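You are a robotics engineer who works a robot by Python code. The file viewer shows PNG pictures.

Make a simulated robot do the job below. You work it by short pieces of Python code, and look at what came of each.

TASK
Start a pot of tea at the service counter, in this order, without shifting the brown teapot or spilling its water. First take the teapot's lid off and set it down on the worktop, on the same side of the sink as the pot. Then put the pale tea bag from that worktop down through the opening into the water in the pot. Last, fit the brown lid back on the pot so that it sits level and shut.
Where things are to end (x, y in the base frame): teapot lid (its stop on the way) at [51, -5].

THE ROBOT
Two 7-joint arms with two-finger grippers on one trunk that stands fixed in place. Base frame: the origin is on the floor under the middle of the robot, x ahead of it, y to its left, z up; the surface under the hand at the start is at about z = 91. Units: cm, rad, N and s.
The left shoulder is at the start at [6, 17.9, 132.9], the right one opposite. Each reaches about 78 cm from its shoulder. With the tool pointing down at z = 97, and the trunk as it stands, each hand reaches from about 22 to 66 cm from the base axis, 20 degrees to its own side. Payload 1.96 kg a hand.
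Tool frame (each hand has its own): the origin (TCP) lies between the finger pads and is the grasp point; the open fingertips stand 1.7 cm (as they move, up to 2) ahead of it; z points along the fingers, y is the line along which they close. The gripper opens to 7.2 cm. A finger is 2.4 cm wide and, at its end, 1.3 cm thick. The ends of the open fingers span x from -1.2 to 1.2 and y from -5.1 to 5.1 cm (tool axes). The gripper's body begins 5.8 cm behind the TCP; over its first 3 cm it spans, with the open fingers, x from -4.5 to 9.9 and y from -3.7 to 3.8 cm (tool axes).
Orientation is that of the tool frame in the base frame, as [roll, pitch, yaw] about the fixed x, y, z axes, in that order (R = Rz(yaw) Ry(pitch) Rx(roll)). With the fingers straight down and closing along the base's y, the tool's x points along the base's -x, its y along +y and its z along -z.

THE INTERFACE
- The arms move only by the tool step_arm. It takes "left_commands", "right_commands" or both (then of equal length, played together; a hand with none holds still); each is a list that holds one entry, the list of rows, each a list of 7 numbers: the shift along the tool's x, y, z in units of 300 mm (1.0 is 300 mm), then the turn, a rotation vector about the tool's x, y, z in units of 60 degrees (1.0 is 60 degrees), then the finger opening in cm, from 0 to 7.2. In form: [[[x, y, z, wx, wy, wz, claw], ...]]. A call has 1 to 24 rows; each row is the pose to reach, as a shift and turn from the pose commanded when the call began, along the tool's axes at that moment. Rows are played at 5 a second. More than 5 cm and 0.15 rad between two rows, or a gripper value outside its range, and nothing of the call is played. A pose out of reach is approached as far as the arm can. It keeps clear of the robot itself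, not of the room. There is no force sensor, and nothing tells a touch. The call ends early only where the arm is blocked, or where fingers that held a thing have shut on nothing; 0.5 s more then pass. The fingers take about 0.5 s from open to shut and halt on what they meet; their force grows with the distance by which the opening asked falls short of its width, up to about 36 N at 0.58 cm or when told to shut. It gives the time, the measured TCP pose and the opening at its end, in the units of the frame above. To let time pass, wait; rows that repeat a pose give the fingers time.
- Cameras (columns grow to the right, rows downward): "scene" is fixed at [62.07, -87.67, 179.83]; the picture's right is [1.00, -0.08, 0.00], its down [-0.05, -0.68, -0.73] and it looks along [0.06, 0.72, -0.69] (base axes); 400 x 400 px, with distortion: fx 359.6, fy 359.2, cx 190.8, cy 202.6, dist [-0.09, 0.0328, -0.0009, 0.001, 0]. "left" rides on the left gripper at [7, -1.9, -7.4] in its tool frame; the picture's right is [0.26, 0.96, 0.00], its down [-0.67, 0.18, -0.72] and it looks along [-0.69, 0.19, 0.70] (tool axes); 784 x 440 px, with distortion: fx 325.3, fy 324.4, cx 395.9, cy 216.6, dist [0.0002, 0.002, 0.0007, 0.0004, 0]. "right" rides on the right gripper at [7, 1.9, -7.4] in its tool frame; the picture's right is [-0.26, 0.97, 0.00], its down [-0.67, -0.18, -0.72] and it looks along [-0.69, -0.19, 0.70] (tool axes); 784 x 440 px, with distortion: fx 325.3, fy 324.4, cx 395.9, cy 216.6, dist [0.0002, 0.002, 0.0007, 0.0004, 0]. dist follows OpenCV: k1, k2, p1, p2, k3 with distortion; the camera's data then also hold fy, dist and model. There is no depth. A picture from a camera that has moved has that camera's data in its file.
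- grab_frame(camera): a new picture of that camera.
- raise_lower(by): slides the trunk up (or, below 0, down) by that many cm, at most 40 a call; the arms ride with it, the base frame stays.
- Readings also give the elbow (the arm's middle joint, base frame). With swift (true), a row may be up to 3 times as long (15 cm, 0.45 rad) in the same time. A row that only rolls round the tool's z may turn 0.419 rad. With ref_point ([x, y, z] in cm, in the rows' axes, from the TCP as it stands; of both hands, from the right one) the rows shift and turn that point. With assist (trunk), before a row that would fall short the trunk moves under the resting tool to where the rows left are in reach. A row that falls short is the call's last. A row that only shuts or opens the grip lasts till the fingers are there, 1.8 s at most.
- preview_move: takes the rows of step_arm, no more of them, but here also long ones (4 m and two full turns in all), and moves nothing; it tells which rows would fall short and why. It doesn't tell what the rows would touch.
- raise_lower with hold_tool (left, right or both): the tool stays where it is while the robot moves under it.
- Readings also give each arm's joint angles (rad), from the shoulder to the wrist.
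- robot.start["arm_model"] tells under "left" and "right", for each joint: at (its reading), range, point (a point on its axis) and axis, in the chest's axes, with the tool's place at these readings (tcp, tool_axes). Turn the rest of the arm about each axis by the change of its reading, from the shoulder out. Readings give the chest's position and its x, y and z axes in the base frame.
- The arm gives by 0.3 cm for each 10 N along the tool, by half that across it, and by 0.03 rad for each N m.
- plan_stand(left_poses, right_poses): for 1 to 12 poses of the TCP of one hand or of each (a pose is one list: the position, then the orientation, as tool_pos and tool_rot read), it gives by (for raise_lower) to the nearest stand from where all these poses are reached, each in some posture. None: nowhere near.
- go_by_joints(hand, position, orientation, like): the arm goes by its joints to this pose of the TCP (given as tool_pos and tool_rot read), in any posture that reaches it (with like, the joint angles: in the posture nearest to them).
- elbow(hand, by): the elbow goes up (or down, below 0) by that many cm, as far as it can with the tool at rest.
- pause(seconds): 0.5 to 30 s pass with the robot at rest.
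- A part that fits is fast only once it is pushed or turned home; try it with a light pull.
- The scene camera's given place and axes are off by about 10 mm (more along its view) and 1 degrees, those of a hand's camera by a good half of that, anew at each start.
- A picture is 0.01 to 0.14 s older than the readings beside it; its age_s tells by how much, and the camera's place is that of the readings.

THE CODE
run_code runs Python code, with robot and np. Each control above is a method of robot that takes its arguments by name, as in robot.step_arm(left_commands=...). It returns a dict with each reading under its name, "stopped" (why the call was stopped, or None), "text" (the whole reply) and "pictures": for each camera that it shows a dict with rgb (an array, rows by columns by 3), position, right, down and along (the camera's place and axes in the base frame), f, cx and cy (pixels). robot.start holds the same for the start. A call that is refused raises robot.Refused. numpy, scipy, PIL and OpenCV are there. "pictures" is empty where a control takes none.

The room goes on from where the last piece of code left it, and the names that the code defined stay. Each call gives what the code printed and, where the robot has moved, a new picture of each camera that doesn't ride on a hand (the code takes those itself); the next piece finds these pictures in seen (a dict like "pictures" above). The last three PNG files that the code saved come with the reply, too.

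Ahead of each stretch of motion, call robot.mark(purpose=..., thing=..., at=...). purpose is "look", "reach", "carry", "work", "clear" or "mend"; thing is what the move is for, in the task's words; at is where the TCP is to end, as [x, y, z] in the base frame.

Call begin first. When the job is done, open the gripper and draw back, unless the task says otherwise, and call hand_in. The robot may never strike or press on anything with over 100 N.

Request:
begin()

```text
The code runs in /workdir/runs/start0.
t: 0.0
left_tool_pos: [40.05, 30.04, 123.97]
left_tool_rot: [-3.141, -0.001, 3.14]
left_width: 7.2
left_joint angles: [0.337, 0.194, -0.009, 2.012, 0.002, 0.934, -0.347]
left_elbow: [14.05, 20.57, 158.67]
right_tool_pos: [53.22, -4.15, 128.33]
right_tool_rot: [3.14, 0.0, -3.141]
right_width: 7.21
right_joint angles: [0.408, 0.969, 1.276, 1.285, 2.229, -1.499, -2.381]
right_elbow: [28.08, -23.73, 147.29]
trunk travel left (down, up): [-87.4, 11.6]
chest position: [0.29, 0.05, 132.87]
chest axes: [[1.0, 0.0004, -0.0021], [-0.0004, 1.0, -0.0004], [0.0021, 0.0004, 1.0]]
at 0 s; pictures: scene
```

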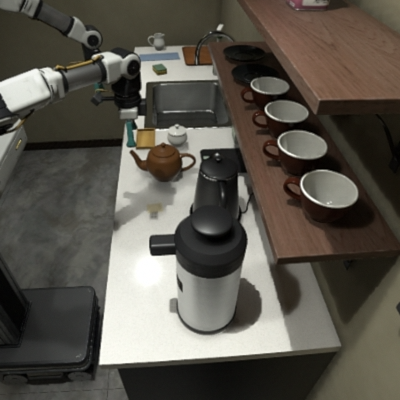

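```python
from PIL import Image
import cv2, os
print(robot.start.keys())
print(robot.start['arm_model'])
def save(p,name,scale=1,crop=None):
    im=Image.fromarray(p['rgb'])
    if crop: im=im.crop(crop)
    if scale!=1: im=im.resize((int(im.width*scale),int(im.height*scale)),Image.LANCZOS)
    im.save(name)
P0={}
for c in ['scene','left','right']:
    r=robot.grab_frame(camera=c)
    P0[c]=r['pictures'][c]
    print({k:v for k,v in P0[c].items() if k!='rgb'})
print(r['text'])
save(P0['scene'],'s.png',3)
save(P0['left'],'l.png',1.5)
save(P0['right'],'r.png',1.5)
```

```text
dict_keys(['stopped', 'text', 't', 'left_tool_pos', 'left_tool_rot', 'left_width', 'left_joint angles', 'left_elbow', 'right_tool_pos', 'right_tool_rot', 'right_width', 'right_joint angles', 'right_elbow', 'trunk travel left (down, up)', 'chest position', 'chest axes', 'pictures', 'arm_model'])
{'left': {'at': [0.33702, 0.19356, -0.00855, 2.01289, 0.00227, 0.9341, -0.34645], 'range': [[-2.25147, 2.25147], [-0.31416, 2.70526], [-2.56563, 2.56563], [0.03491, 2.56563], [-2.86234, 2.86234], [-2.00713, 0.95993], [-3.00197, 3.00197]], 'point': [[5.75, 17.8, -9.94], [5.73, 17.8, 0.06], [7.18, 18.31, 8.01], [13.76, 20.65, 25.9], [23.28, 24.08, 22.76], [39.42, 29.91, 10.15], [39.45, 29.91, 3.15]], 'axis': [[-0.0021, -0.0004, 1.0], [-0.3306, 0.9438, -0.0003], [-0.1795, -0.0631, -0.9817], [-0.3385, 0.941, 0.0014], [-0.7581, -0.2736, 0.592], [-0.3398, 0.9405, -0.0005], [-0.0031, -0.0006, 1.0]], 'slides': [False, False, False, False, False, False, False], 'tcp': [39.48, 29.92, -8.65], 'tool_axes': [[-1.0, -0.0003, -0.0031], [-0.0003, 1.0, 0.0006], [0.0031, 0.0006, -1.0]]}, 'right': {'at': [0.40753, 0.96796, 1.27618, 1.28474, 2.22948, -1.50011, -2.38045], 'range': [[-2.25147, 2.25147], [-0.31416, 2.70526], [-2.56563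, 2.56563], [0.03491, 2.56563], [-2.86234, 2.86234], [-2.00713, 0.95993], [-3.00197, 3.00197]], 'point': [[5.75, -17.91, -9.96], [5.73, -17.91, 0.04], [11.84, -20.56, 4.65], [27.94, -23.92, 14.56], [37.17, -18.91, 16.0], [52.55, -4.26, 14.56], [52.57, -4.26, 7.56]], 'axis': [[0.0021, 0.0004, -1.0], [0.3964, 0.9181, 0.0012], [0.7551, -0.3268, 0.5684], [-0.3846, 0.4814, 0.7876], [0.7225, 0.688, -0.0677], [0.6897, -0.7241, 0.0023], [0.0037, 0.0004, -1.0]], 'slides': [False, False, False, False, False, False, False], 'tcp': [52.62, -4.25, -4.24], 'tool_axes': [[-1.0, 0.0, -0.0037], [0.0, 1.0, 0.0004], [0.0037, 0.0004, -1.0]]}}
{'position': array([ 62.07, -87.67, 179.83]), 'right': array([ 0.9969, -0.0787,  0.    ]), 'down': array([-0.054 , -0.6846, -0.7269]), 'along': array([ 0.0572,  0.7246, -0.6868]), 'f': 359.6, 'cx': 190.8, 'cy': 202.6, 'fy': 359.2, 'dist': array([-0.09  ,  0.0328, -0.0009,  0.001 ,  0.    ]), 'model': 'radial', 'age_s': 0.117}
{'position': array([ 32.91,  28.1 , 131.48]), 'right': array([-0.2636,  0.9646, -0.0018]), 'down': array([0.6748, 0.1857, 0.7143]), 'along': array([ 0.6894,  0.1871, -0.6998]), 'f': 325.3, 'cx': 395.9, 'cy': 216.6, 'fy': 324.4, 'dist': array([0.0002, 0.002 , 0.0007, 0.0004, 0.    ]), 'model': 'radial', 'age_s': 0.133}
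{'position': array([ 46.09,  -2.27, 135.79]), 'right': array([ 2.622e-01,  9.651e-01, -6.000e-04]), 'down': array([ 0.674 , -0.1826,  0.7158]), 'along': array([ 0.6907, -0.188 , -0.6983]), 'f': 325.3, 'cx': 395.9, 'cy': 216.6, 'fy': 324.4, 'dist': array([0.0002, 0.002 , 0.0007, 0.0004, 0.    ]), 'model': 'radial', 'age_s': 0.118}
taken
at 0 s; pictures: s.png, l.png, r.png
```

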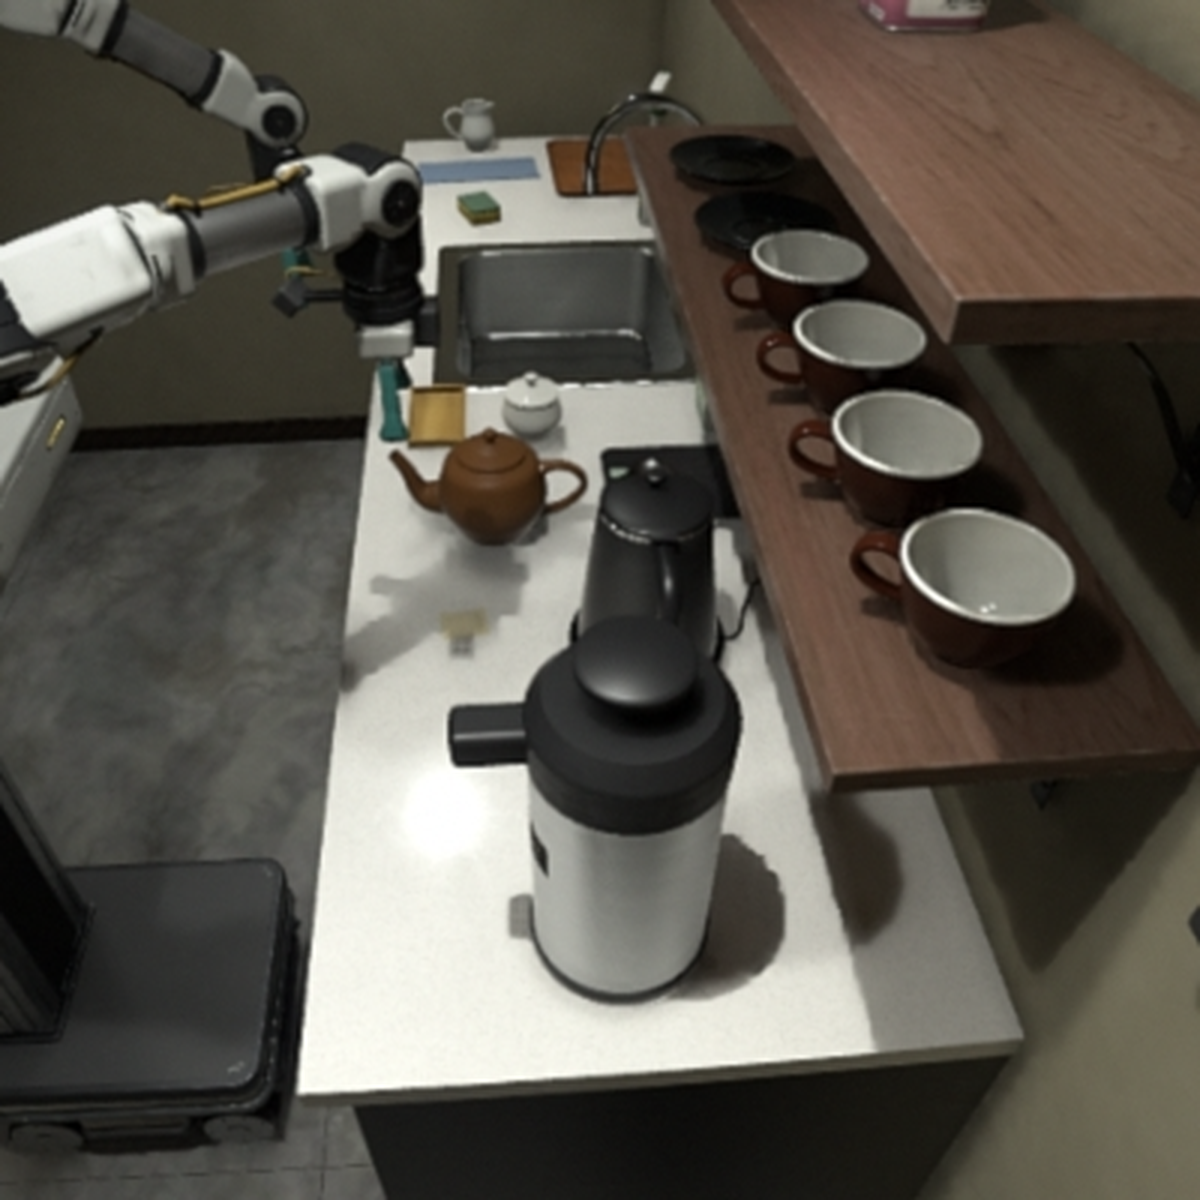

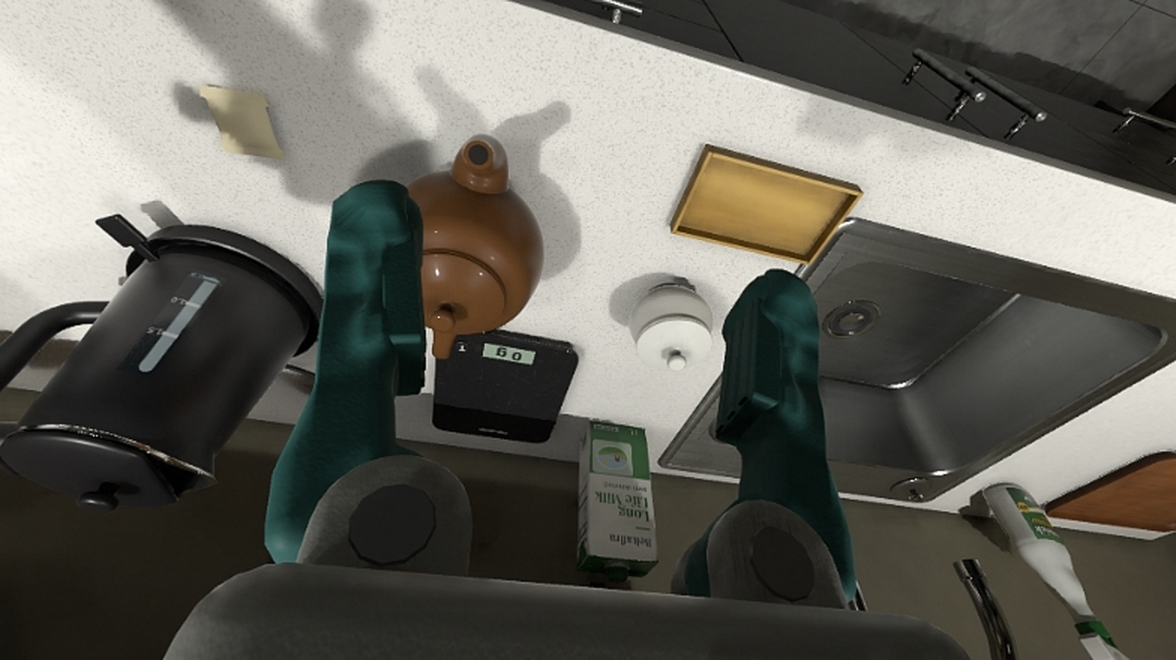

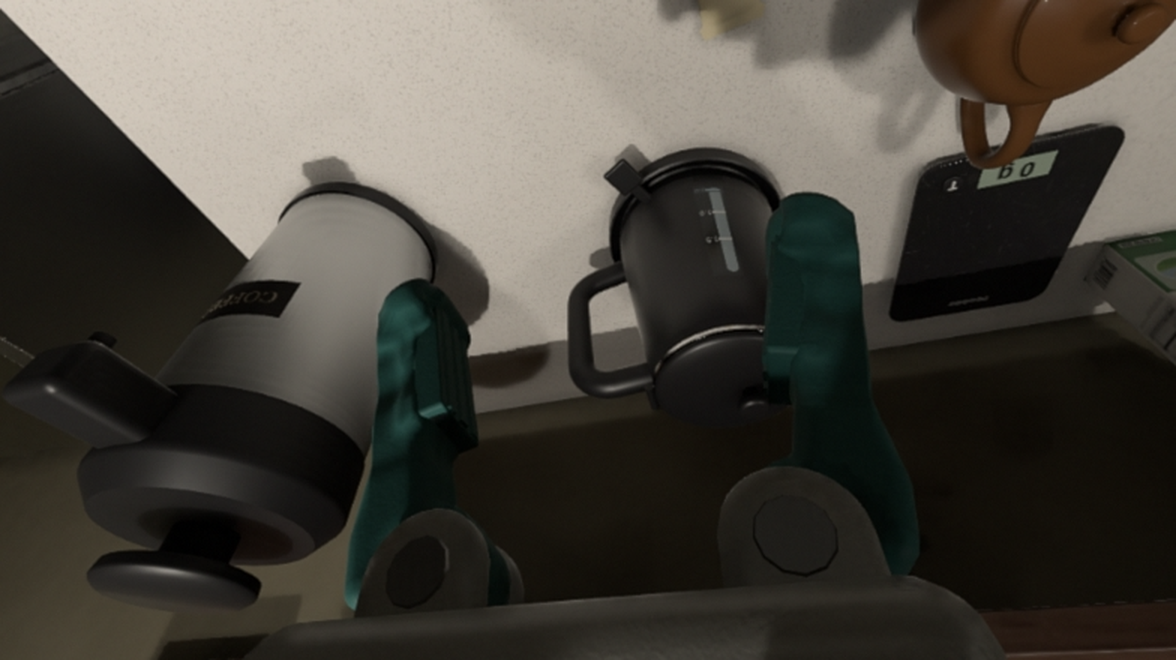

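```python
def K(p): return np.array([[p['f'],0,p['cx']],[0,p['fy'],p['cy']],[0,0,1]])
def Rc(p): return np.array([p['right'],p['down'],p['along']])
def ray(p,uv):
    n=cv2.undistortPoints(np.array([[uv]],float),K(p),np.array(p['dist'],float))[0,0]
    d=Rc(p).T@np.array([n[0],n[1],1.]); return np.array(p['position'],float),d/np.linalg.norm(d)
def onz(p,uv,z):
    o,d=ray(p,uv); return o+d*(z-o[2])/d[2]
def proj(p,X):
    X=np.atleast_2d(np.array(X,float)); c=(X-p['position'])@Rc(p).T
    return cv2.projectPoints(c,np.zeros(3),np.zeros(3),K(p),np.array(p['dist'],float))[0][:,0]
def tri(*obs):
    A=np.zeros((3,3));b=np.zeros(3)
    for p,uv in obs:
        o,d=ray(p,uv);M=np.eye(3)-np.outer(d,d);A+=M;b+=M@o
    X=np.linalg.solve(A,b)
    return X,[np.round(proj(p,X)[0]-uv,1) for p,uv in obs]
from PIL import ImageDraw
def zoom(p,name,box,s,step=10,pts=None):
    x0,y0,x1,y1=box
    im=Image.fromarray(p['rgb']).crop(box).resize(((x1-x0)*s,(y1-y0)*s),Image.BICUBIC)
    d=ImageDraw.Draw(im)
    for x in range((x0//step+1)*step,x1,step):
        X=(x-x0+.5)*s; d.line([(X,0),(X,8)],fill=(255,0,0)); d.text((X+2,8),str(x),fill=(255,0,0))
    for y in range((y0//step+1)*step,y1,step):
        Y=(y-y0+.5)*s; d.line([(0,Y),(8,Y)],fill=(255,0,0)); d.text((10,Y-5),str(y),fill=(255,0,0))
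    if pts is not None:
        for u,v in pts:
            X=(u-x0+.5)*s;Y=(v-y0+.5)*s; d.ellipse([X-1.5,Y-1.5,X+1.5,Y+1.5],fill=(0,255,255))
    im.save(name)
zoom(P0['scene'],'s.png',(120,125,210,230),10)
zoom(P0['left'],'l.png',(100,40,400,260),4,20)
zoom(P0['right'],'r.png',(420,0,784,130),4,20)
```

```text
at 0 s; pictures: s.png, l.png, r.png
```

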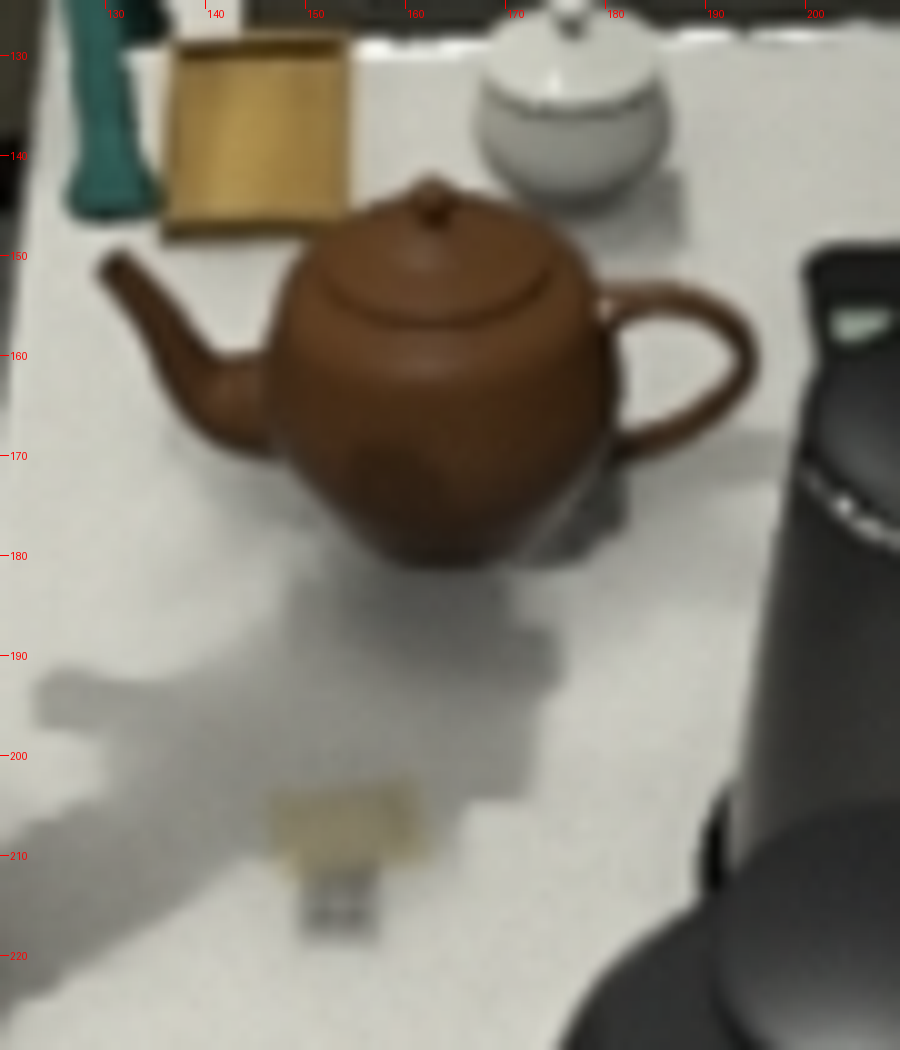

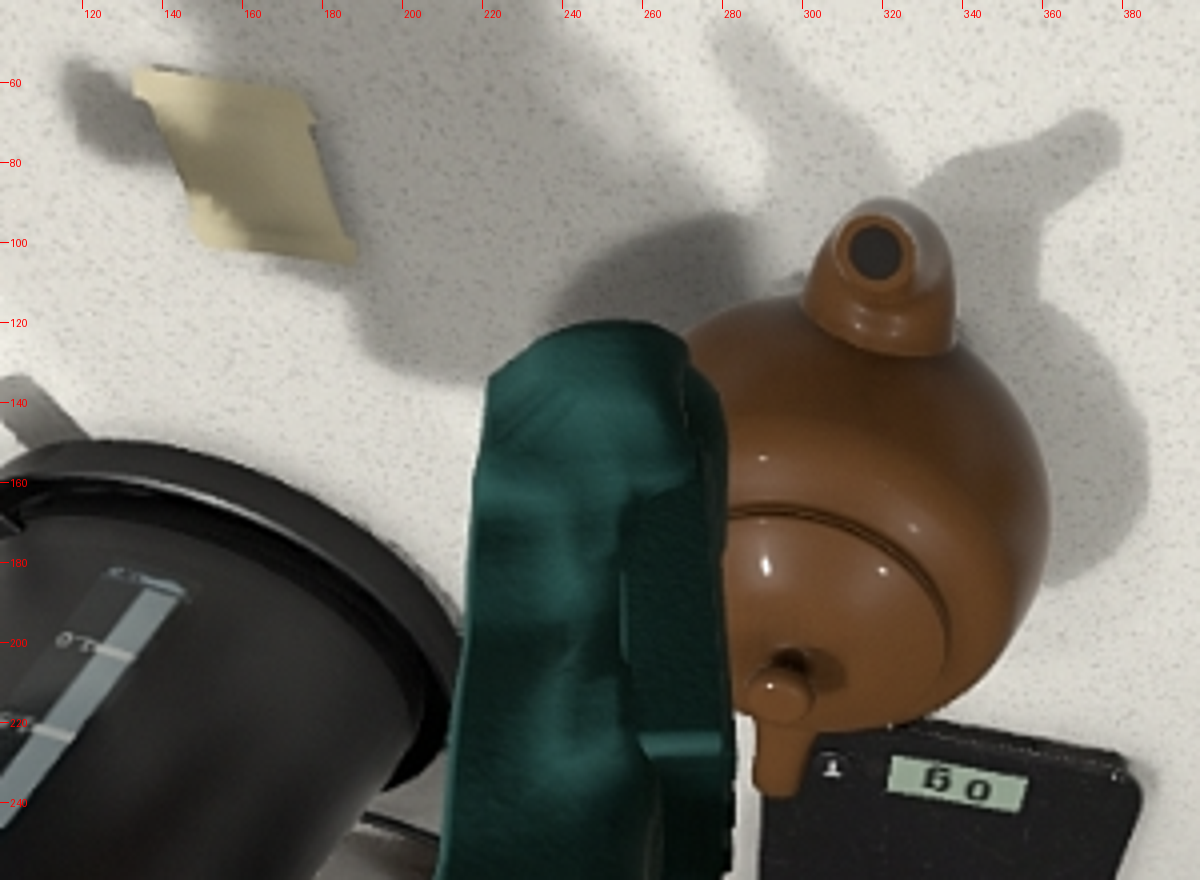

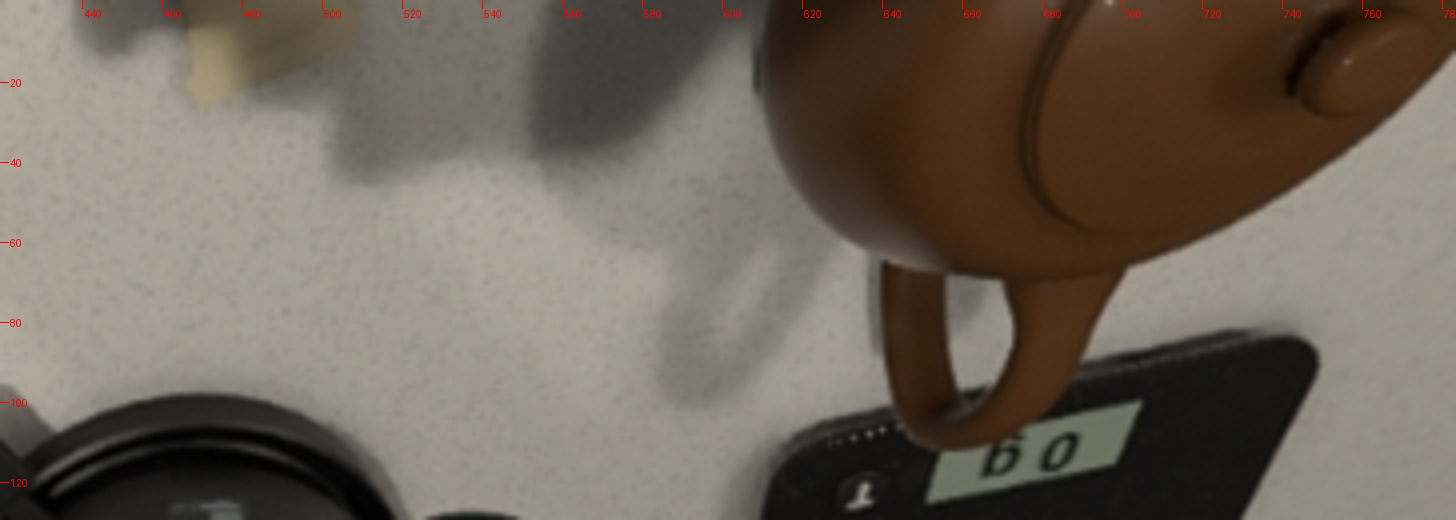

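```python
S,L,Rr=P0['scene'],P0['left'],P0['right']
print('knob',tri((S,(162.7,144)),(L,(294.5,213.5)),(Rr,(761,15.5))))
print('knob LR',tri((L,(294.5,213.5)),(Rr,(761,15.5))))
print('spout',tri((S,(131,150.7)),(L,(318,102.5))))
print('scale disp corners')
for a,b in [((322,228),(656,110)),((356.5,234),(704.5,99.5)),((355,242.5),(700.5,113)),((321,237),(651,125))]:
    print(tri((L,a),(Rr,b)))
print('bag corner',tri((L,(150,101)),(Rr,(470,26)),(S,(162,210.5))))
for uv in [(133,57),(173,62),(188,105),(150,101)]:
    print(onz(L,uv,91),onz(L,uv,92),onz(L,uv,93))
for uv in [(146,203.5),(161,202),(162.5,210.5),(148,211.5),(149.5,218),(157,218)]:
    print(onz(S,uv,91),onz(S,uv,92))
zoom(P0['left'],'l.png',(105,40,205,120),10,10)
zoom(P0['right'],'r.png',(425,0,535,50),10,10)
```

```text
knob (array([ 60.81640648,  23.80339448, 105.42872122]), [array([ 0.8, -1.6]), array([-0.2, -2. ]), array([-6.1, -2.7])])
knob LR (array([ 60.87576387,  23.93175608, 105.81065133]), [array([0.2, 1. ]), array([-0.8, -1.1])])
spout (array([ 48.64654197,  24.62915189, 101.99020144]), [array([ 0.5, -0.3]), array([-0.5, -2.5])])
scale disp corners
(array([76.66432452, 26.70591164, 93.48293366]), [array([0.2, 0.8]), array([-0.6, -0.8])])
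(array([76.89940499, 32.79115902, 93.21988325]), [array([0.1, 0.7]), array([-0.5, -0.6])])
(array([78.90958686, 32.89107757, 93.46733219]), [array([0.1, 0.3]), array([-0.2, -0.2])])
(array([79.16919559, 26.77400914, 93.4002666 ]), [array([0.1, 0.6]), array([-0.4, -0.5])])
bag corner (array([59.64055265,  2.81854067, 91.65727856]), [array([ 0.6, -2.1]), array([-3.6, -2.7]), array([ 1.6, -1.4])])
[54.89008484  1.73549335 91.        ] [54.34709856  2.38679045 92.        ] [53.80411227  3.03808756 93.        ]
[54.25913079  6.18095414 91.        ] [53.73173131  6.72243255 92.        ] [53.20433184  7.26391095 93.        ]
[59.71197743  6.94318604 91.        ] [59.04987324  7.46583461 92.        ] [58.38776906  7.98848317 93.        ]
[60.4226867   2.25844532 91.        ] [59.74302547  2.89682365 92.        ] [59.06336424  3.53520198 93.        ]
[53.38176303  6.8434695  91.        ] [53.4795705   5.77948808 92.        ]
[58.77971002  7.20798744 91.        ] [58.81675033  6.13990247 92.        ]
[59.22452295  2.7932833  91.        ] [59.25655578  1.77489668 92.        ]
[54.13039619  2.6893131  91.        ] [54.21977594  1.67209692 92.        ]
[54.669583   -0.54479317 91.        ] [54.75289289 -1.52560153 92.        ]
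[57.25171118 -0.74474093 91.        ] [57.30595287 -1.72329839 92.        ]
at 0 s; pictures: l.png, r.png
```

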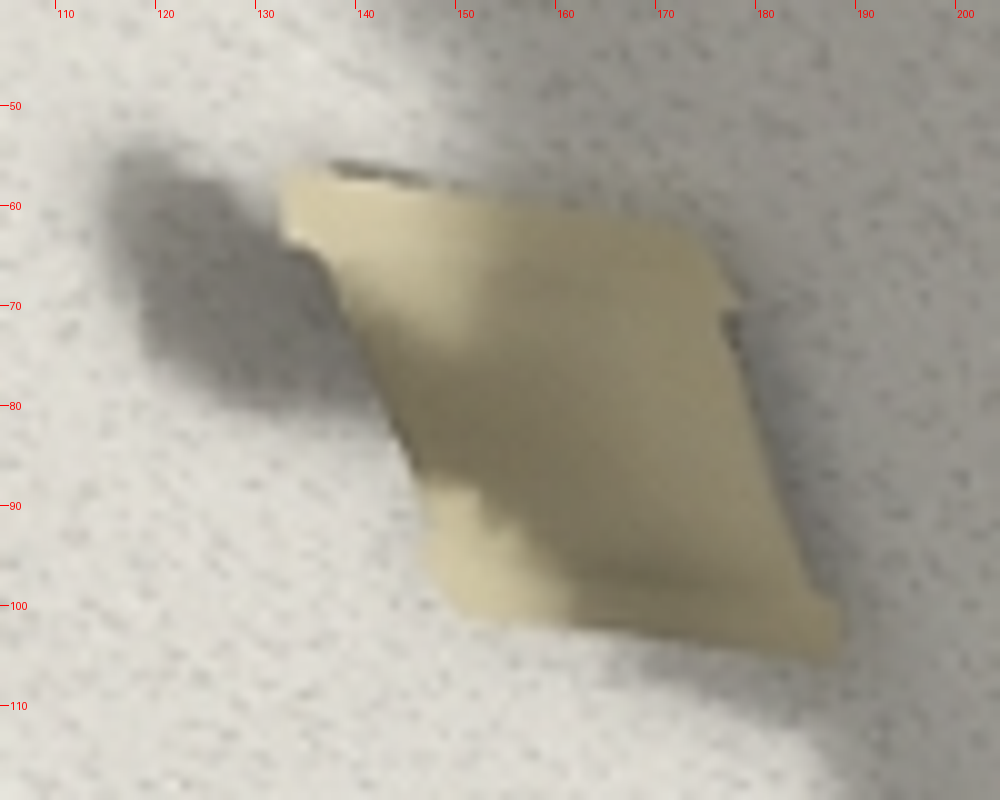

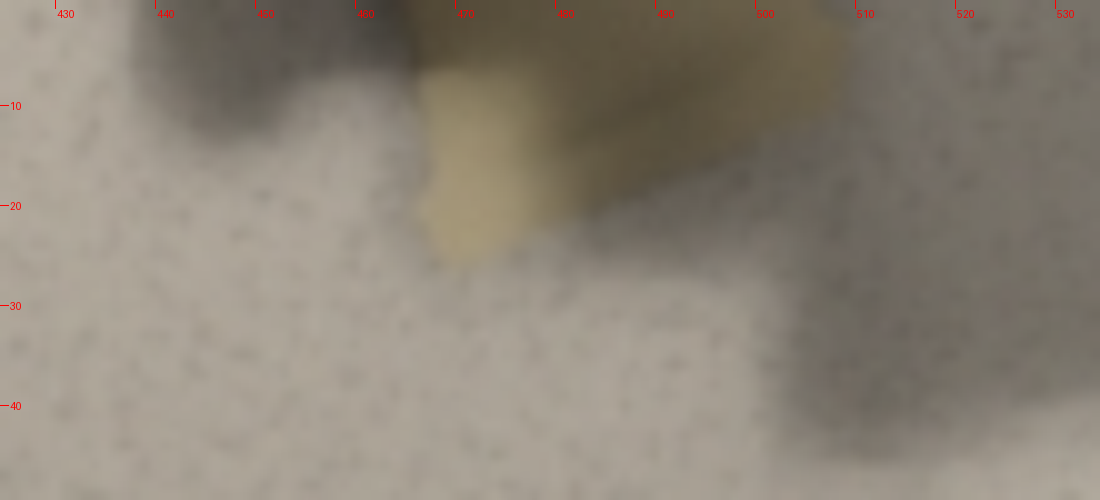

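```python
from scipy.spatial.transform import Rotation as Ro, Slerp
R0=np.diag([-1.,1,-1])
def ori(tilt=0,yaw=0):
    # fingers lean forward by tilt (deg), whole turned by yaw about z
    return Ro.from_euler('z',yaw,degrees=True).as_matrix()@Ro.from_euler('y',-tilt,degrees=True).as_matrix()@R0
print(ori(15)[:,2])
cmd={'p':np.array(robot.start['left_tool_pos'],float),'R':Ro.from_euler('xyz',robot.start['left_tool_rot']).as_matrix(),'w':7.2}
def row(p,R,w,base=None):
    b=base or cmd
    d=b['R'].T@(np.array(p,float)-b['p'])/30
    rv=Ro.from_matrix(b['R'].T@R).as_rotvec()/np.radians(60)
    return [*map(float,d),*map(float,rv),float(w)]
def prev(poses):
    r=robot.preview_move(left_commands=[[row(p,R,4) for p,R in poses]])
    return r
for t in [0,8,12,15,20]:
    r=prev([((59,23.9,114),ori(t)),((60.8,23.9,106),ori(t)),((60.8,23.9,111),ori(t)),((51,-5,108),ori(t)),((51,-5,95),ori(t))])
    print(t,r['text'])
for t in [0,5,10]:
    r=prev([((52,4.5,100),ori(t)),((57,4.5,98),ori(t)),((57,4.5,92.8),ori(t))])
    print('bag',t,r['text'])
print(r.keys())
```

```text
[ 0.25881905  0.         -0.96592583]
0 left hand would fall short: row 1, 2, 3, 4, 5 (row 1: joint 6 at its end (1 is at the shoulder); short by 5.6 cm and 0.0 rad; another posture of the arm reaches the last pose; with assist the robot looks for a place from which the rows are in reach)
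8 left hand would fall short: row 4, 5 (row 4: the arm would meet the other arm; short by 10.6 cm and 0.0 rad; another posture of the arm reaches the last pose; with assist the robot looks for a place from which the rows are in reach)
12 left hand would fall short: row 4, 5 (row 4: the arm would meet the other arm; short by 10.0 cm and 0.0 rad; another posture of the arm reaches the last pose; with assist the robot looks for a place from which the rows are in reach)
15 left hand would fall short: row 4, 5 (row 4: the arm would meet the other arm; short by 8.4 cm and 0.0 rad; another posture of the arm reaches the last pose; with assist the robot looks for a place from which the rows are in reach)
20 every row is in reach
bag 0 every row is in reach
bag 5 every row is in reach
bag 10 every row is in reach
dict_keys(['stopped', 'text', 'every row is in reach', 'pictures'])
at 0 s; pictures: scene
```

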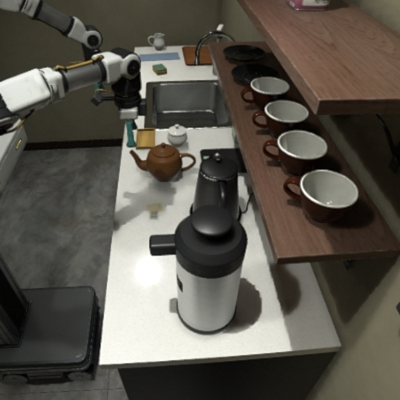

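```python
print('flask base',onz(S,(207,305),91),'nozzle',tri((S,(151,252)),(Rr,(5,262))))
print('kettle base',onz(S,(216,210),91), onz(Rr,(470,98),91.5))
print('counter front',onz(S,(100,364),91),onz(S,(115,215),91),onz(L,(345,0),91),onz(L,(783,133),91))
CAM={'left':(np.array([7,-1.9,-7.4]),None),'right':(np.array([7,1.9,-7.4]),None)}
for h in ['left','right']:
    Rt=Ro.from_euler('xyz',robot.start[h+'_tool_rot']).as_matrix(); pt=np.array(robot.start[h+'_tool_pos'])
    CAM[h]=(Rt.T@(P0[h]['position']-pt),Rc(P0[h])@Rt); print(h,CAM[h])
def campose(h,p,R):
    q=dict(P0[h]); q['position']=np.array(p)+R@CAM[h][0]; M=CAM[h][1]@R.T
    q['right'],q['down'],q['along']=M; return q
for yaw in [55,60,65]:
    q=campose('right',(38,-22,116),ori(10,yaw))
    print(yaw,q['position'],proj(q,[(60.8,23.9,106),(51,-5,92),(57,4.5,91.5)]).round())
cmdR={'p':np.array(robot.start['right_tool_pos'],float),'R':Ro.from_euler('xyz',robot.start['right_tool_rot']).as_matrix(),'w':7.2}
for t in [8,10,12]:
    poses=[((59,23.9,114),ori(t)),((60.8,23.9,106),ori(t)),((60.8,23.9,111),ori(t)),((55,8,110),ori(t)),((51,-5,102),ori(t)),((51,-5,95),ori(t)),((51,-5,99),ori(t)),((57,4.5,98),ori(0)),((57,4.5,92.8),ori(0))]
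    r=robot.preview_move(left_commands=[[row(p,R,4) for p,R in poses]],right_commands=[[row((38,-22,116),ori(10,60),7.2,cmdR) for _ in poses]])
    print(t,r['text'])
```

```text
flask base [ 70.68407502 -35.6757221   91.        ] nozzle (array([ 57.98478572, -38.74480241, 119.8311011 ]), [array([ 2.6, -1. ]), array([-8.5, -4.6])])
kettle base [78.01475537  1.56336324 91.        ] [69.32913855  2.27826785 91.5       ]
counter front [ 42.43245503 -50.31115523  91.        ] [42.63069765  1.8411715  91.        ] [42.53005715 25.06608404 91.        ] [42.22345559 86.62599344 91.        ]
left (array([ 7.14440763, -1.95581533, -7.50170154]), array([[ 0.26513401,  0.96418001,  0.00149371],
       [-0.67378875,  0.18635072, -0.71508471],
       [-0.6898006 ,  0.18861203,  0.69899889]]))
right (array([ 7.12888456,  1.89610409, -7.45698962]), array([[-0.26277192,  0.96494226,  0.00213682],
       [-0.67389166, -0.18185916, -0.71609055],
       [-0.69058846, -0.18952122,  0.69799904]]))
55 [ 31.67724283 -27.72407644 122.10578338] [[514. 320.]
 [425. 152.]
 [442. 199.]]
60 [ 32.20018897 -28.2533592  122.10578338] [[488. 323.]
 [410. 154.]
 [423. 202.]]
65 [ 32.76727517 -28.73505012 122.10578338] [[462. 327.]
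 [396. 156.]
 [405. 204.]]
8 right hand would fall short: row 1, 2, 3, 4, 5, 6, 7, 8, 9 (row 1: joint 7 at its end (1 is at the shoulder); short by 6.6 cm and 0.279 rad; another posture of the arm reaches the last pose; with assist the robot looks for a place from which the rows are in reach)
10 right hand would fall short: row 1, 2, 3, 4, 5, 6, 7, 8, 9 (row 1: joint 7 at its end (1 is at the shoulder); short by 6.6 cm and 0.279 rad; another posture of the arm reaches the last pose; with assist the robot looks for a place from which the rows are in reach)
12 right hand would fall short: row 1, 2, 3, 4, 5, 6, 7, 8, 9 (row 1: joint 7 at its end (1 is at the shoulder); short by 6.6 cm and 0.279 rad; another posture of the arm reaches the last pose; with assist the robot looks for a place from which the rows are in reach)
at 0 s; pictures: scene
```

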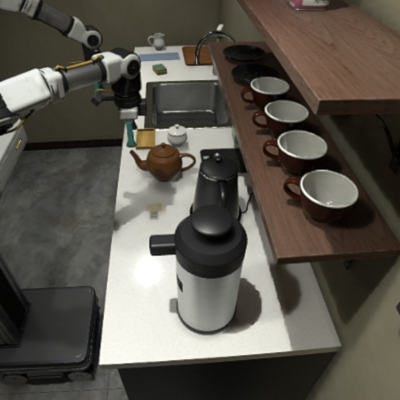

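```python
t=10
poses=[((59,23.9,114),ori(t)),((60.8,23.9,106),ori(t)),((60.8,23.9,111),ori(t)),((55,8,110),ori(t)),((51,-5,102),ori(t)),((51,-5,95),ori(t)),((51,-5,99),ori(t)),((57,4.5,98),ori(0)),((57,4.5,92.8),ori(0))]
for p,tt,yaw in [((38,-22,120),0,0),((38,-22,120),0,10),((38,-22,120),0,20),((36,-22,118),0,15),((40,-22,122),0,20),((38,-20,120),0,35),((38,-20,120),0,45),((34,-18,118),0,50),((34,-18,118),0,10)]:
    q=campose('right',p,ori(tt,yaw))
    r=robot.preview_move(left_commands=[[row(pp,R,4) for pp,R in poses]],right_commands=[[row(p,ori(tt,yaw),7.2,cmdR) for _ in poses]])
    print(p,tt,yaw,proj(q,[(60.8,23.9,106),(51,-5,92),(57,4.5,91.5)]).round().tolist(),r['text'][:200])
```

```text
(38, -22, 120) 0 0 [[1012.0, 178.0], [577.0, 85.0], [656.0, 110.0]] every row is in reach
(38, -22, 120) 0 10 [[866.0, 244.0], [551.0, 112.0], [614.0, 147.0]] every row is in reach
(38, -22, 120) 0 20 [[762.0, 287.0], [525.0, 135.0], [574.0, 175.0]] every row is in reach
(36, -22, 118) 0 15 [[811.0, 293.0], [538.0, 148.0], [594.0, 183.0]] every row is in reach
(40, -22, 122) 0 20 [[764.0, 263.0], [526.0, 112.0], [576.0, 155.0]] every row is in reach
(38, -20, 120) 0 35 [[634.0, 324.0], [471.0, 154.0], [507.0, 201.0]] every row is in reach
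(38, -20, 120) 0 45 [[571.0, 339.0], [446.0, 163.0], [472.0, 213.0]] every row is in reach
(34, -18, 118) 0 50 [[517.0, 363.0], [404.0, 188.0], [430.0, 235.0]] every row is in reach
(34, -18, 118) 0 10 [[808.0, 284.0], [515.0, 153.0], [579.0, 183.0]] every row is in reach
at 0 s; pictures: scene
```

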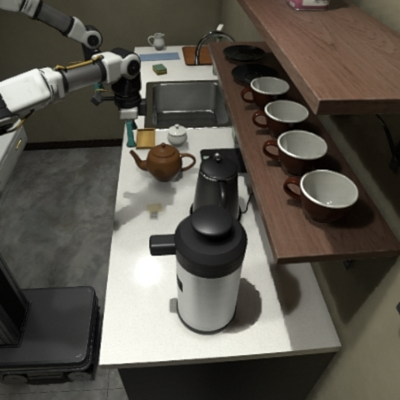

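```python
maskR=np.zeros((440,784),np.uint8)
for poly in [[(508,135),(535,126),(572,140),(580,260),(613,350),(612,390),(650,439),(150,439),(232,400),(250,200),(280,185),(313,225),(320,298),(304,340),(350,375),(350,402),(484,392),(480,330),(528,310),(510,268)]]:
    cv2.fillPoly(maskR,[np.array(poly,np.int32)],1)
free=np.pad(1-maskR,1); DT=cv2.distanceTransform(free,cv2.DIST_L2,5)[1:-1,1:-1]
res=[]
for x in range(32,48,2):
  for y in range(-28,-16,2):
    for z in range(116,130,2):
      for yaw in range(0,56,4):
        q=campose('right',(x,y,z),ori(0,yaw))
        uv=proj(q,[(60.8,23.9,106),(51,-5,94),(57,4.5,91.5)]).round().astype(int)
        if (uv<0).any() or (uv[:,0]>783).any() or (uv[:,1]>439).any(): continue
        res.append((min(DT[v,u] for u,v in uv),x,y,z,yaw,uv.tolist()))
res.sort(reverse=True)
for r_ in res[:6]: print(r_)
print()
for r_ in [r_ for r_ in res if r_[1]<=42][:6]: print(r_)
print()
for r_ in [r_ for r_ in res if r_[4]>=44][:4]: print(r_)
```

```text
(np.float32(37.15039), 46, -18, 128, 20, [[738, 190], [503, 46], [552, 92]])
(np.float32(32.559692), 46, -18, 126, 20, [[750, 202], [507, 52], [557, 99]])
(np.float32(32.0), 46, -24, 128, 24, [[752, 212], [544, 62], [581, 108]])
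(np.float32(31.0), 46, -20, 128, 20, [[753, 191], [519, 47], [566, 93]])
(np.float32(31.0), 44, -18, 128, 16, [[753, 185], [504, 56], [557, 95]])
(np.float32(29.959694), 46, -22, 128, 24, [[738, 211], [529, 59], [568, 106]])

(np.float32(26.165895), 42, -20, 128, 16, [[756, 198], [516, 73], [565, 109]])
(np.float32(22.0), 42, -28, 126, 24, [[762, 247], [564, 104], [596, 143]])
(np.float32(21.772097), 40, -18, 128, 12, [[758, 192], [503, 81], [558, 111]])
(np.float32(21.575197), 42, -18, 128, 16, [[740, 197], [500, 73], [552, 109]])
(np.float32(20.375196), 42, -24, 128, 20, [[756, 217], [539, 83], [580, 121]])
(np.float32(19.787598), 42, -28, 128, 24, [[750, 236], [558, 97], [591, 136]])

(np.float32(16.181398), 36, -18, 128, 52, [[502, 303], [406, 145], [427, 187]])
(np.float32(15.181398), 34, -18, 128, 52, [[493, 308], [398, 154], [420, 194]])
(np.float32(14.181398), 32, -18, 128, 52, [[485, 312], [391, 162], [413, 201]])
(np.float32(11.984499), 46, -18, 124, 44, [[603, 287], [472, 98], [495, 155]])
at 0 s; pictures: none, as the robot has not moved
```

```python
from scipy.interpolate import CubicSpline, PchipInterpolator
def path(start,wps,n,ease=True):
    # wps: list of (p,R,w); smooth path through them, n rows
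    ps=np.array([start['p']]+[np.array(w[0],float) for w in wps]); Rs=Ro.from_matrix([start['R']]+[w[1] for w in wps]); ws=[start['w']]+[w[2] for w in wps]
    d=[max(np.linalg.norm(ps[i+1]-ps[i]),(Rs[i].inv()*Rs[i+1]).magnitude()*30,1e-3) for i in range(len(wps))]
    s=np.r_[0,np.cumsum(d)]; s/=s[-1]
    f=PchipInterpolator(s,ps); sl=Slerp(s,Rs)
    t=np.arange(1,n+1)/n
    u=0.35*t+0.65*(t*t*(3-2*t)) if ease else t
    u=np.clip(u,0,1)
    return [(f(x),sl(x).as_matrix(),float(np.interp(x,s,ws))) for x in u]
def check(start,P):
    p,R=start['p'],start['R'];m=0;a=0
    for q,Q,_ in P:
        m=max(m,np.linalg.norm(q-p));a=max(a,Ro.from_matrix(R.T@Q).magnitude());p,R=q,Q
    return round(m,2),round(a,3)
LOG=[]
def play(P=None,PR=None,dry=False):
    kw={}
    if P: kw['left_commands']=[[row(*x,cmd) for x in P]]; print('L step',check(cmd,P))
    if PR: kw['right_commands']=[[row(*x,cmdR) for x in PR]]; print('R step',check(cmdR,PR))
    pv=robot.preview_move(**kw)
    if dry or 'every row is in reach' not in pv['text']:
        print('PREVIEW:',pv['text']); return None
    r=robot.step_arm(**kw)
    if P: cmd.update(p=np.array(P[-1][0],float),R=P[-1][1],w=P[-1][2])
    if PR: cmdR.update(p=np.array(PR[-1][0],float),R=PR[-1][1],w=PR[-1][2])
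    LOG.append(r)
    print('stopped',r['stopped'],'t',r['t'],'L',r['left_tool_pos'],r['left_tool_rot'],r['left_width'],r['left_joint angles'],'chest',r['chest position'])
    return r
def snap(c='left'):
    return robot.grab_frame(camera=c)['pictures'][c]
T=10
pre=np.array([59.6,23.9,112.6])
robot.mark(purpose='reach',thing="teapot's lid",at=[60.8,23.9,106.5])
r=play(path(cmd,[((54,25,118.5),ori(8),5.0),(pre,ori(T),4.2)],10),path(cmdR,[((42,-26,127),ori(0,24),7.2)],10))
print(r['text'])
P1={c:snap(c) for c in ['left','right']}; P1['r']=r
save(P1['left'],'l.png',1.5); save(P1['right'],'r.png',1.5)
```

```text
L step (np.float64(3.1), 0.028)
R step (np.float64(3.23), 0.055)
stopped None t 3.4 L [59.44, 23.79, 112.74] [3.138, 0.171, -3.139] 4.21 [0.141, 0.887, 0.035, 1.325, -0.014, 0.757, -0.11] chest [0.2, -0.06, 132.91]
t: 3.4
left_tool_pos: [59.44, 23.79, 112.74]
left_tool_rot: [3.138, 0.171, -3.139]
left_width: 4.21
left_joint angles: [0.141, 0.887, 0.035, 1.325, -0.014, 0.757, -0.11]
left_elbow: [29.0, 20.78, 147.43]
right_tool_pos: [41.64, -25.92, 127.21]
right_tool_rot: [-3.139, 0.0, -2.724]
right_width: 7.21
right_joint angles: [1.403, 1.03, 1.693, 1.946, 2.115, -1.478, -3.009]
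right_elbow: [13.37, -40.01, 147.3]
left joints allow a turn about the tool's z of: [3.316, -3.491]
right joints allow a turn about the tool's z of: [6.283, 0.0]
trunk travel left (down, up): [-87.4, 11.6]
chest position: [0.2, -0.06, 132.91]
chest axes: [[1.0, 0.0, -0.0021], [0.0, 1.0, 0.0004], [0.0021, -0.0004, 1.0]]
at 3 s; pictures: scene, l.png, r.png
```

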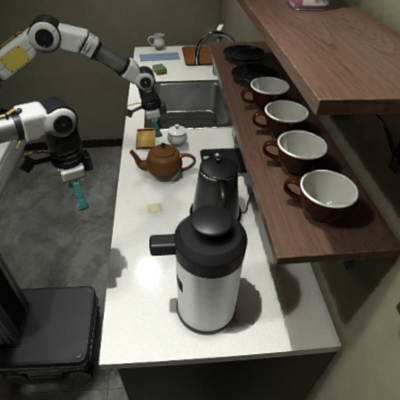

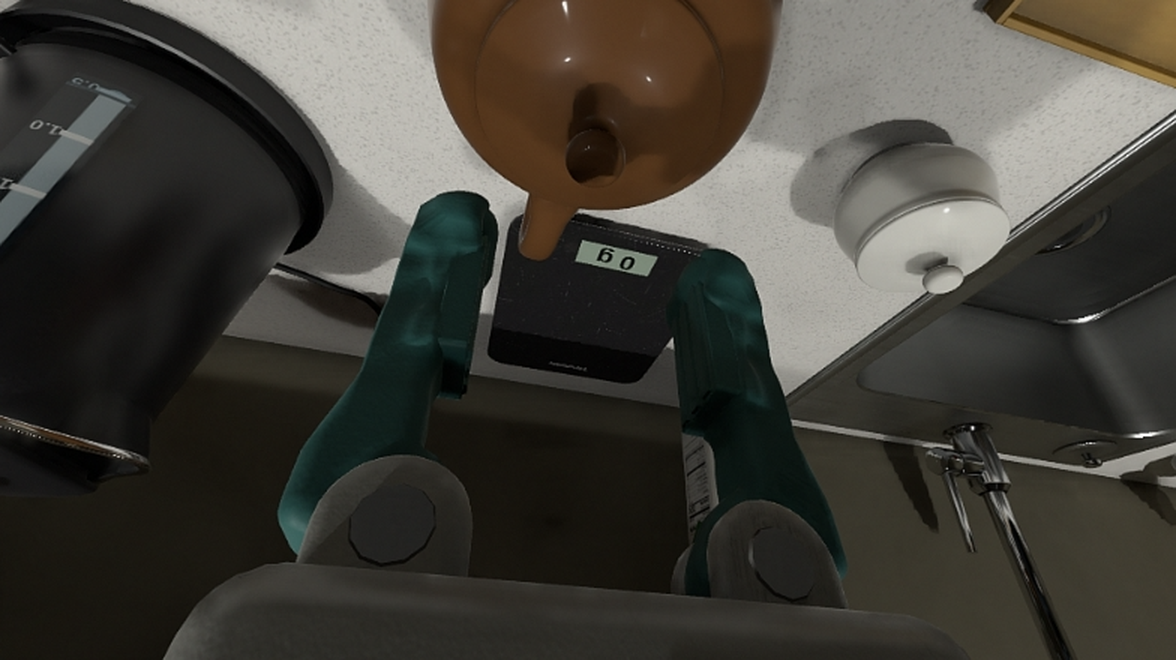

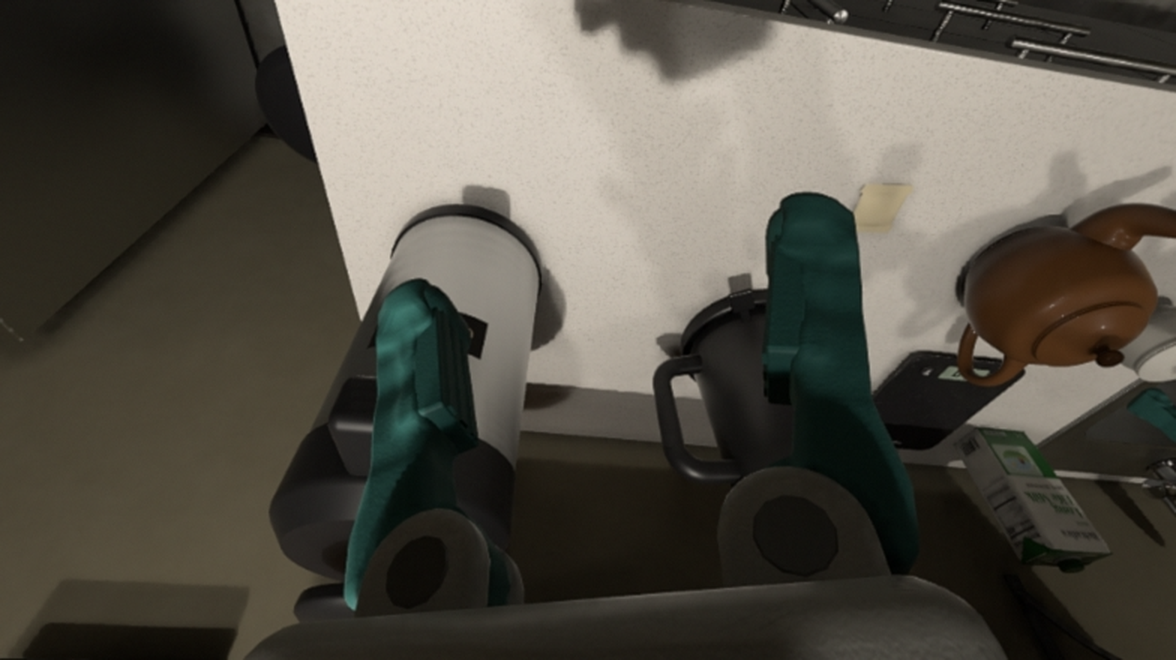

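```python
def bright(p,g=0.6):
    q=dict(p); q['rgb']=(255*(p['rgb']/255.)**g).astype(np.uint8); return q
L1,R1=P1['left'],P1['right']; S1=seen['scene']
print({k:v for k,v in L1.items() if k!='rgb'})
zoom(bright(L1),'l.png',(280,0,540,200),5,10)
zoom(bright(R1),'r.png',(660,170,784,300),8,10)
zoom(bright(S1),'s.png',(130,100,200,185),12,10)
```

```text
{'position': array([ 51.2 ,  21.96, 118.83]), 'right': array([-0.2617,  0.9641, -0.0428]), 'down': array([0.5407, 0.1832, 0.821 ]), 'along': array([ 0.7994,  0.1918, -0.5693]), 'f': 325.3, 'cx': 395.9, 'cy': 216.6, 'fy': 324.4, 'dist': array([0.0002, 0.002 , 0.0007, 0.0004, 0.    ]), 'model': 'radial', 'age_s': 0.114}
at 3 s; pictures: l.png, r.png, s.png
```

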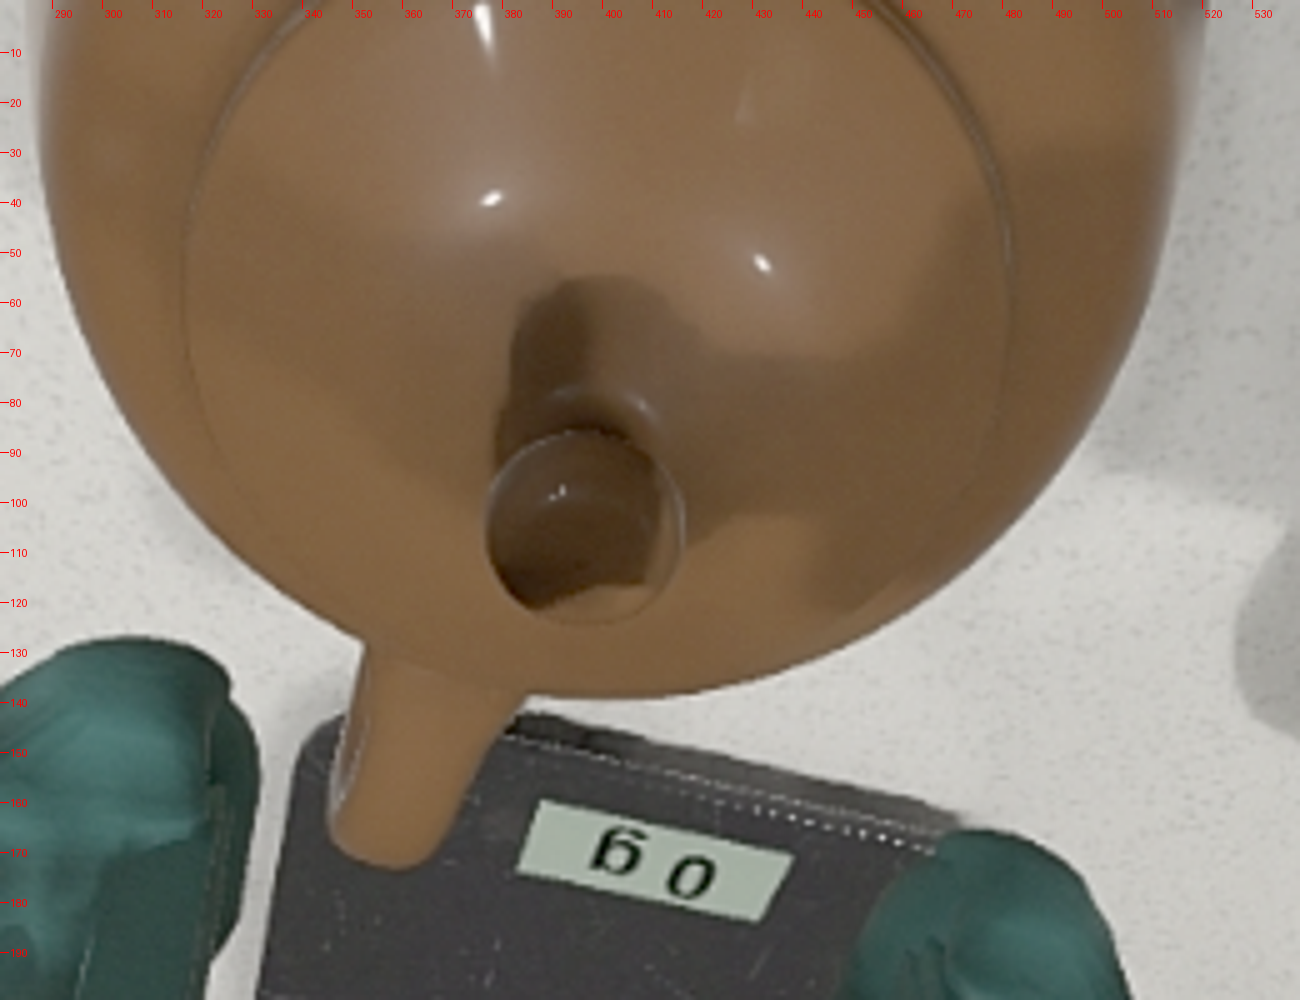

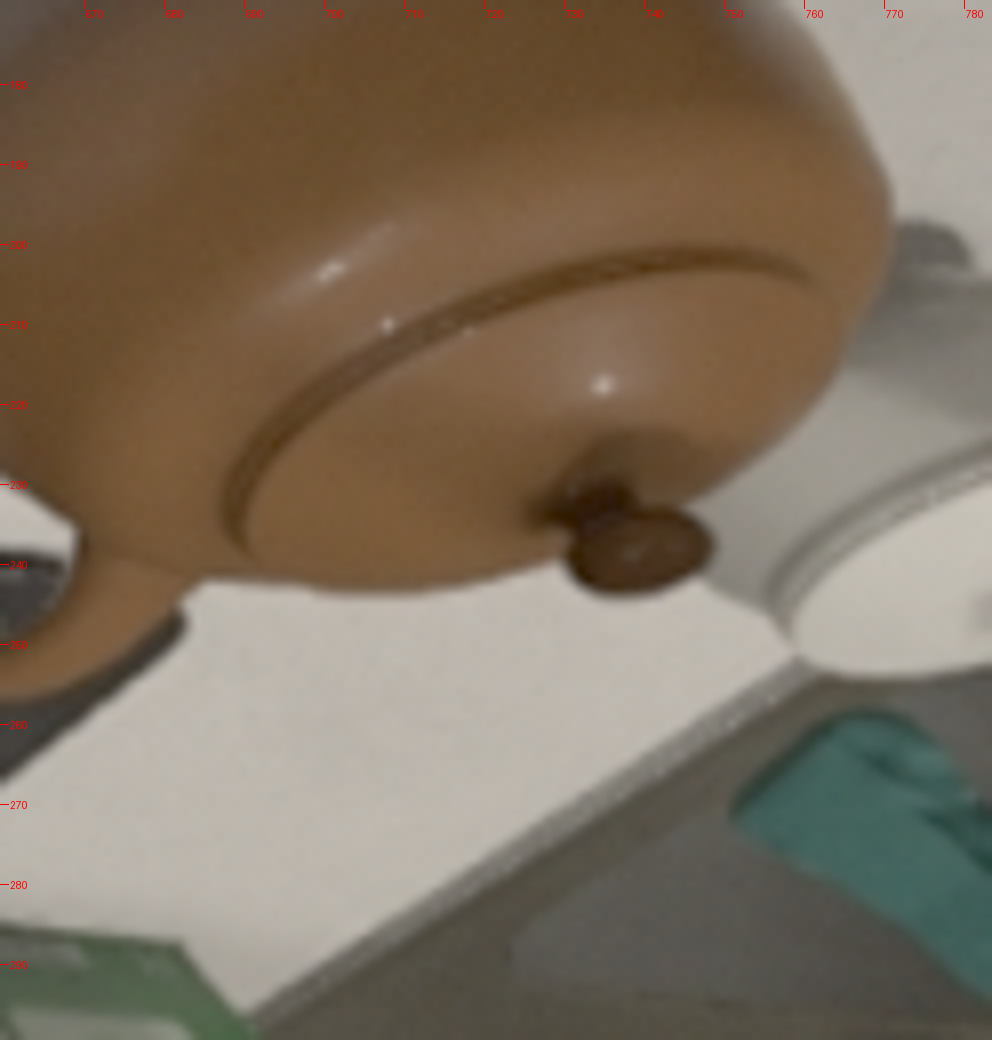

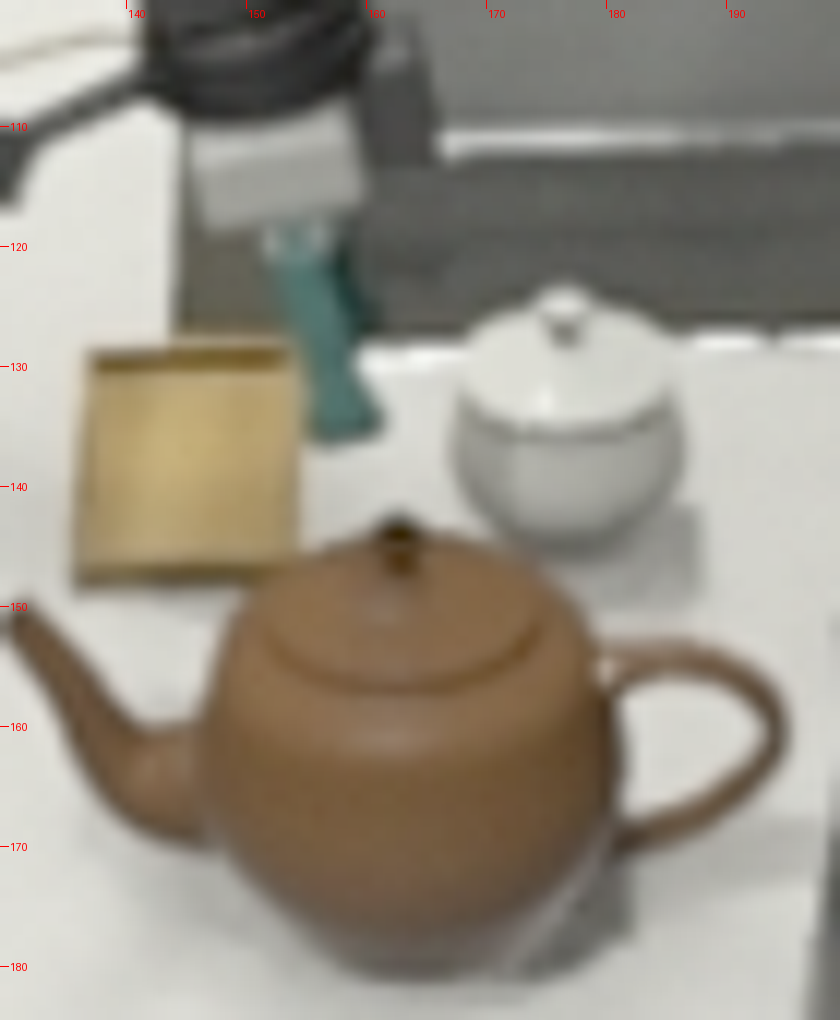

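```python
print(tri((L,(294.5,213.5)),(L1,(396.7,105))))
print(tri((L,(294.5,213.5)),(L1,(396.7,105)),(Rr,(761,15.5)),(R1,(739.5,238.3))))
zoom(bright(L1,.5),'l.png',(250,115,530,315),5,10,proj(L1,[r['left_tool_pos']]))
zoom(bright(L,.5),'r.png',(205,110,565,320),4,10,proj(L,[robot.start['left_tool_pos']]))
```

```text
(array([ 60.37174284,  23.93603952, 106.10829294]), [array([-0.1, -0.2]), array([0.3, 0.5])])
(array([ 60.80977017,  23.95658871, 105.74087521]), [array([0.6, 0.2]), array([-1.4,  3.3]), array([-0.7, -2.3]), array([0. , 0.1])])
at 3 s; pictures: l.png, r.png
```

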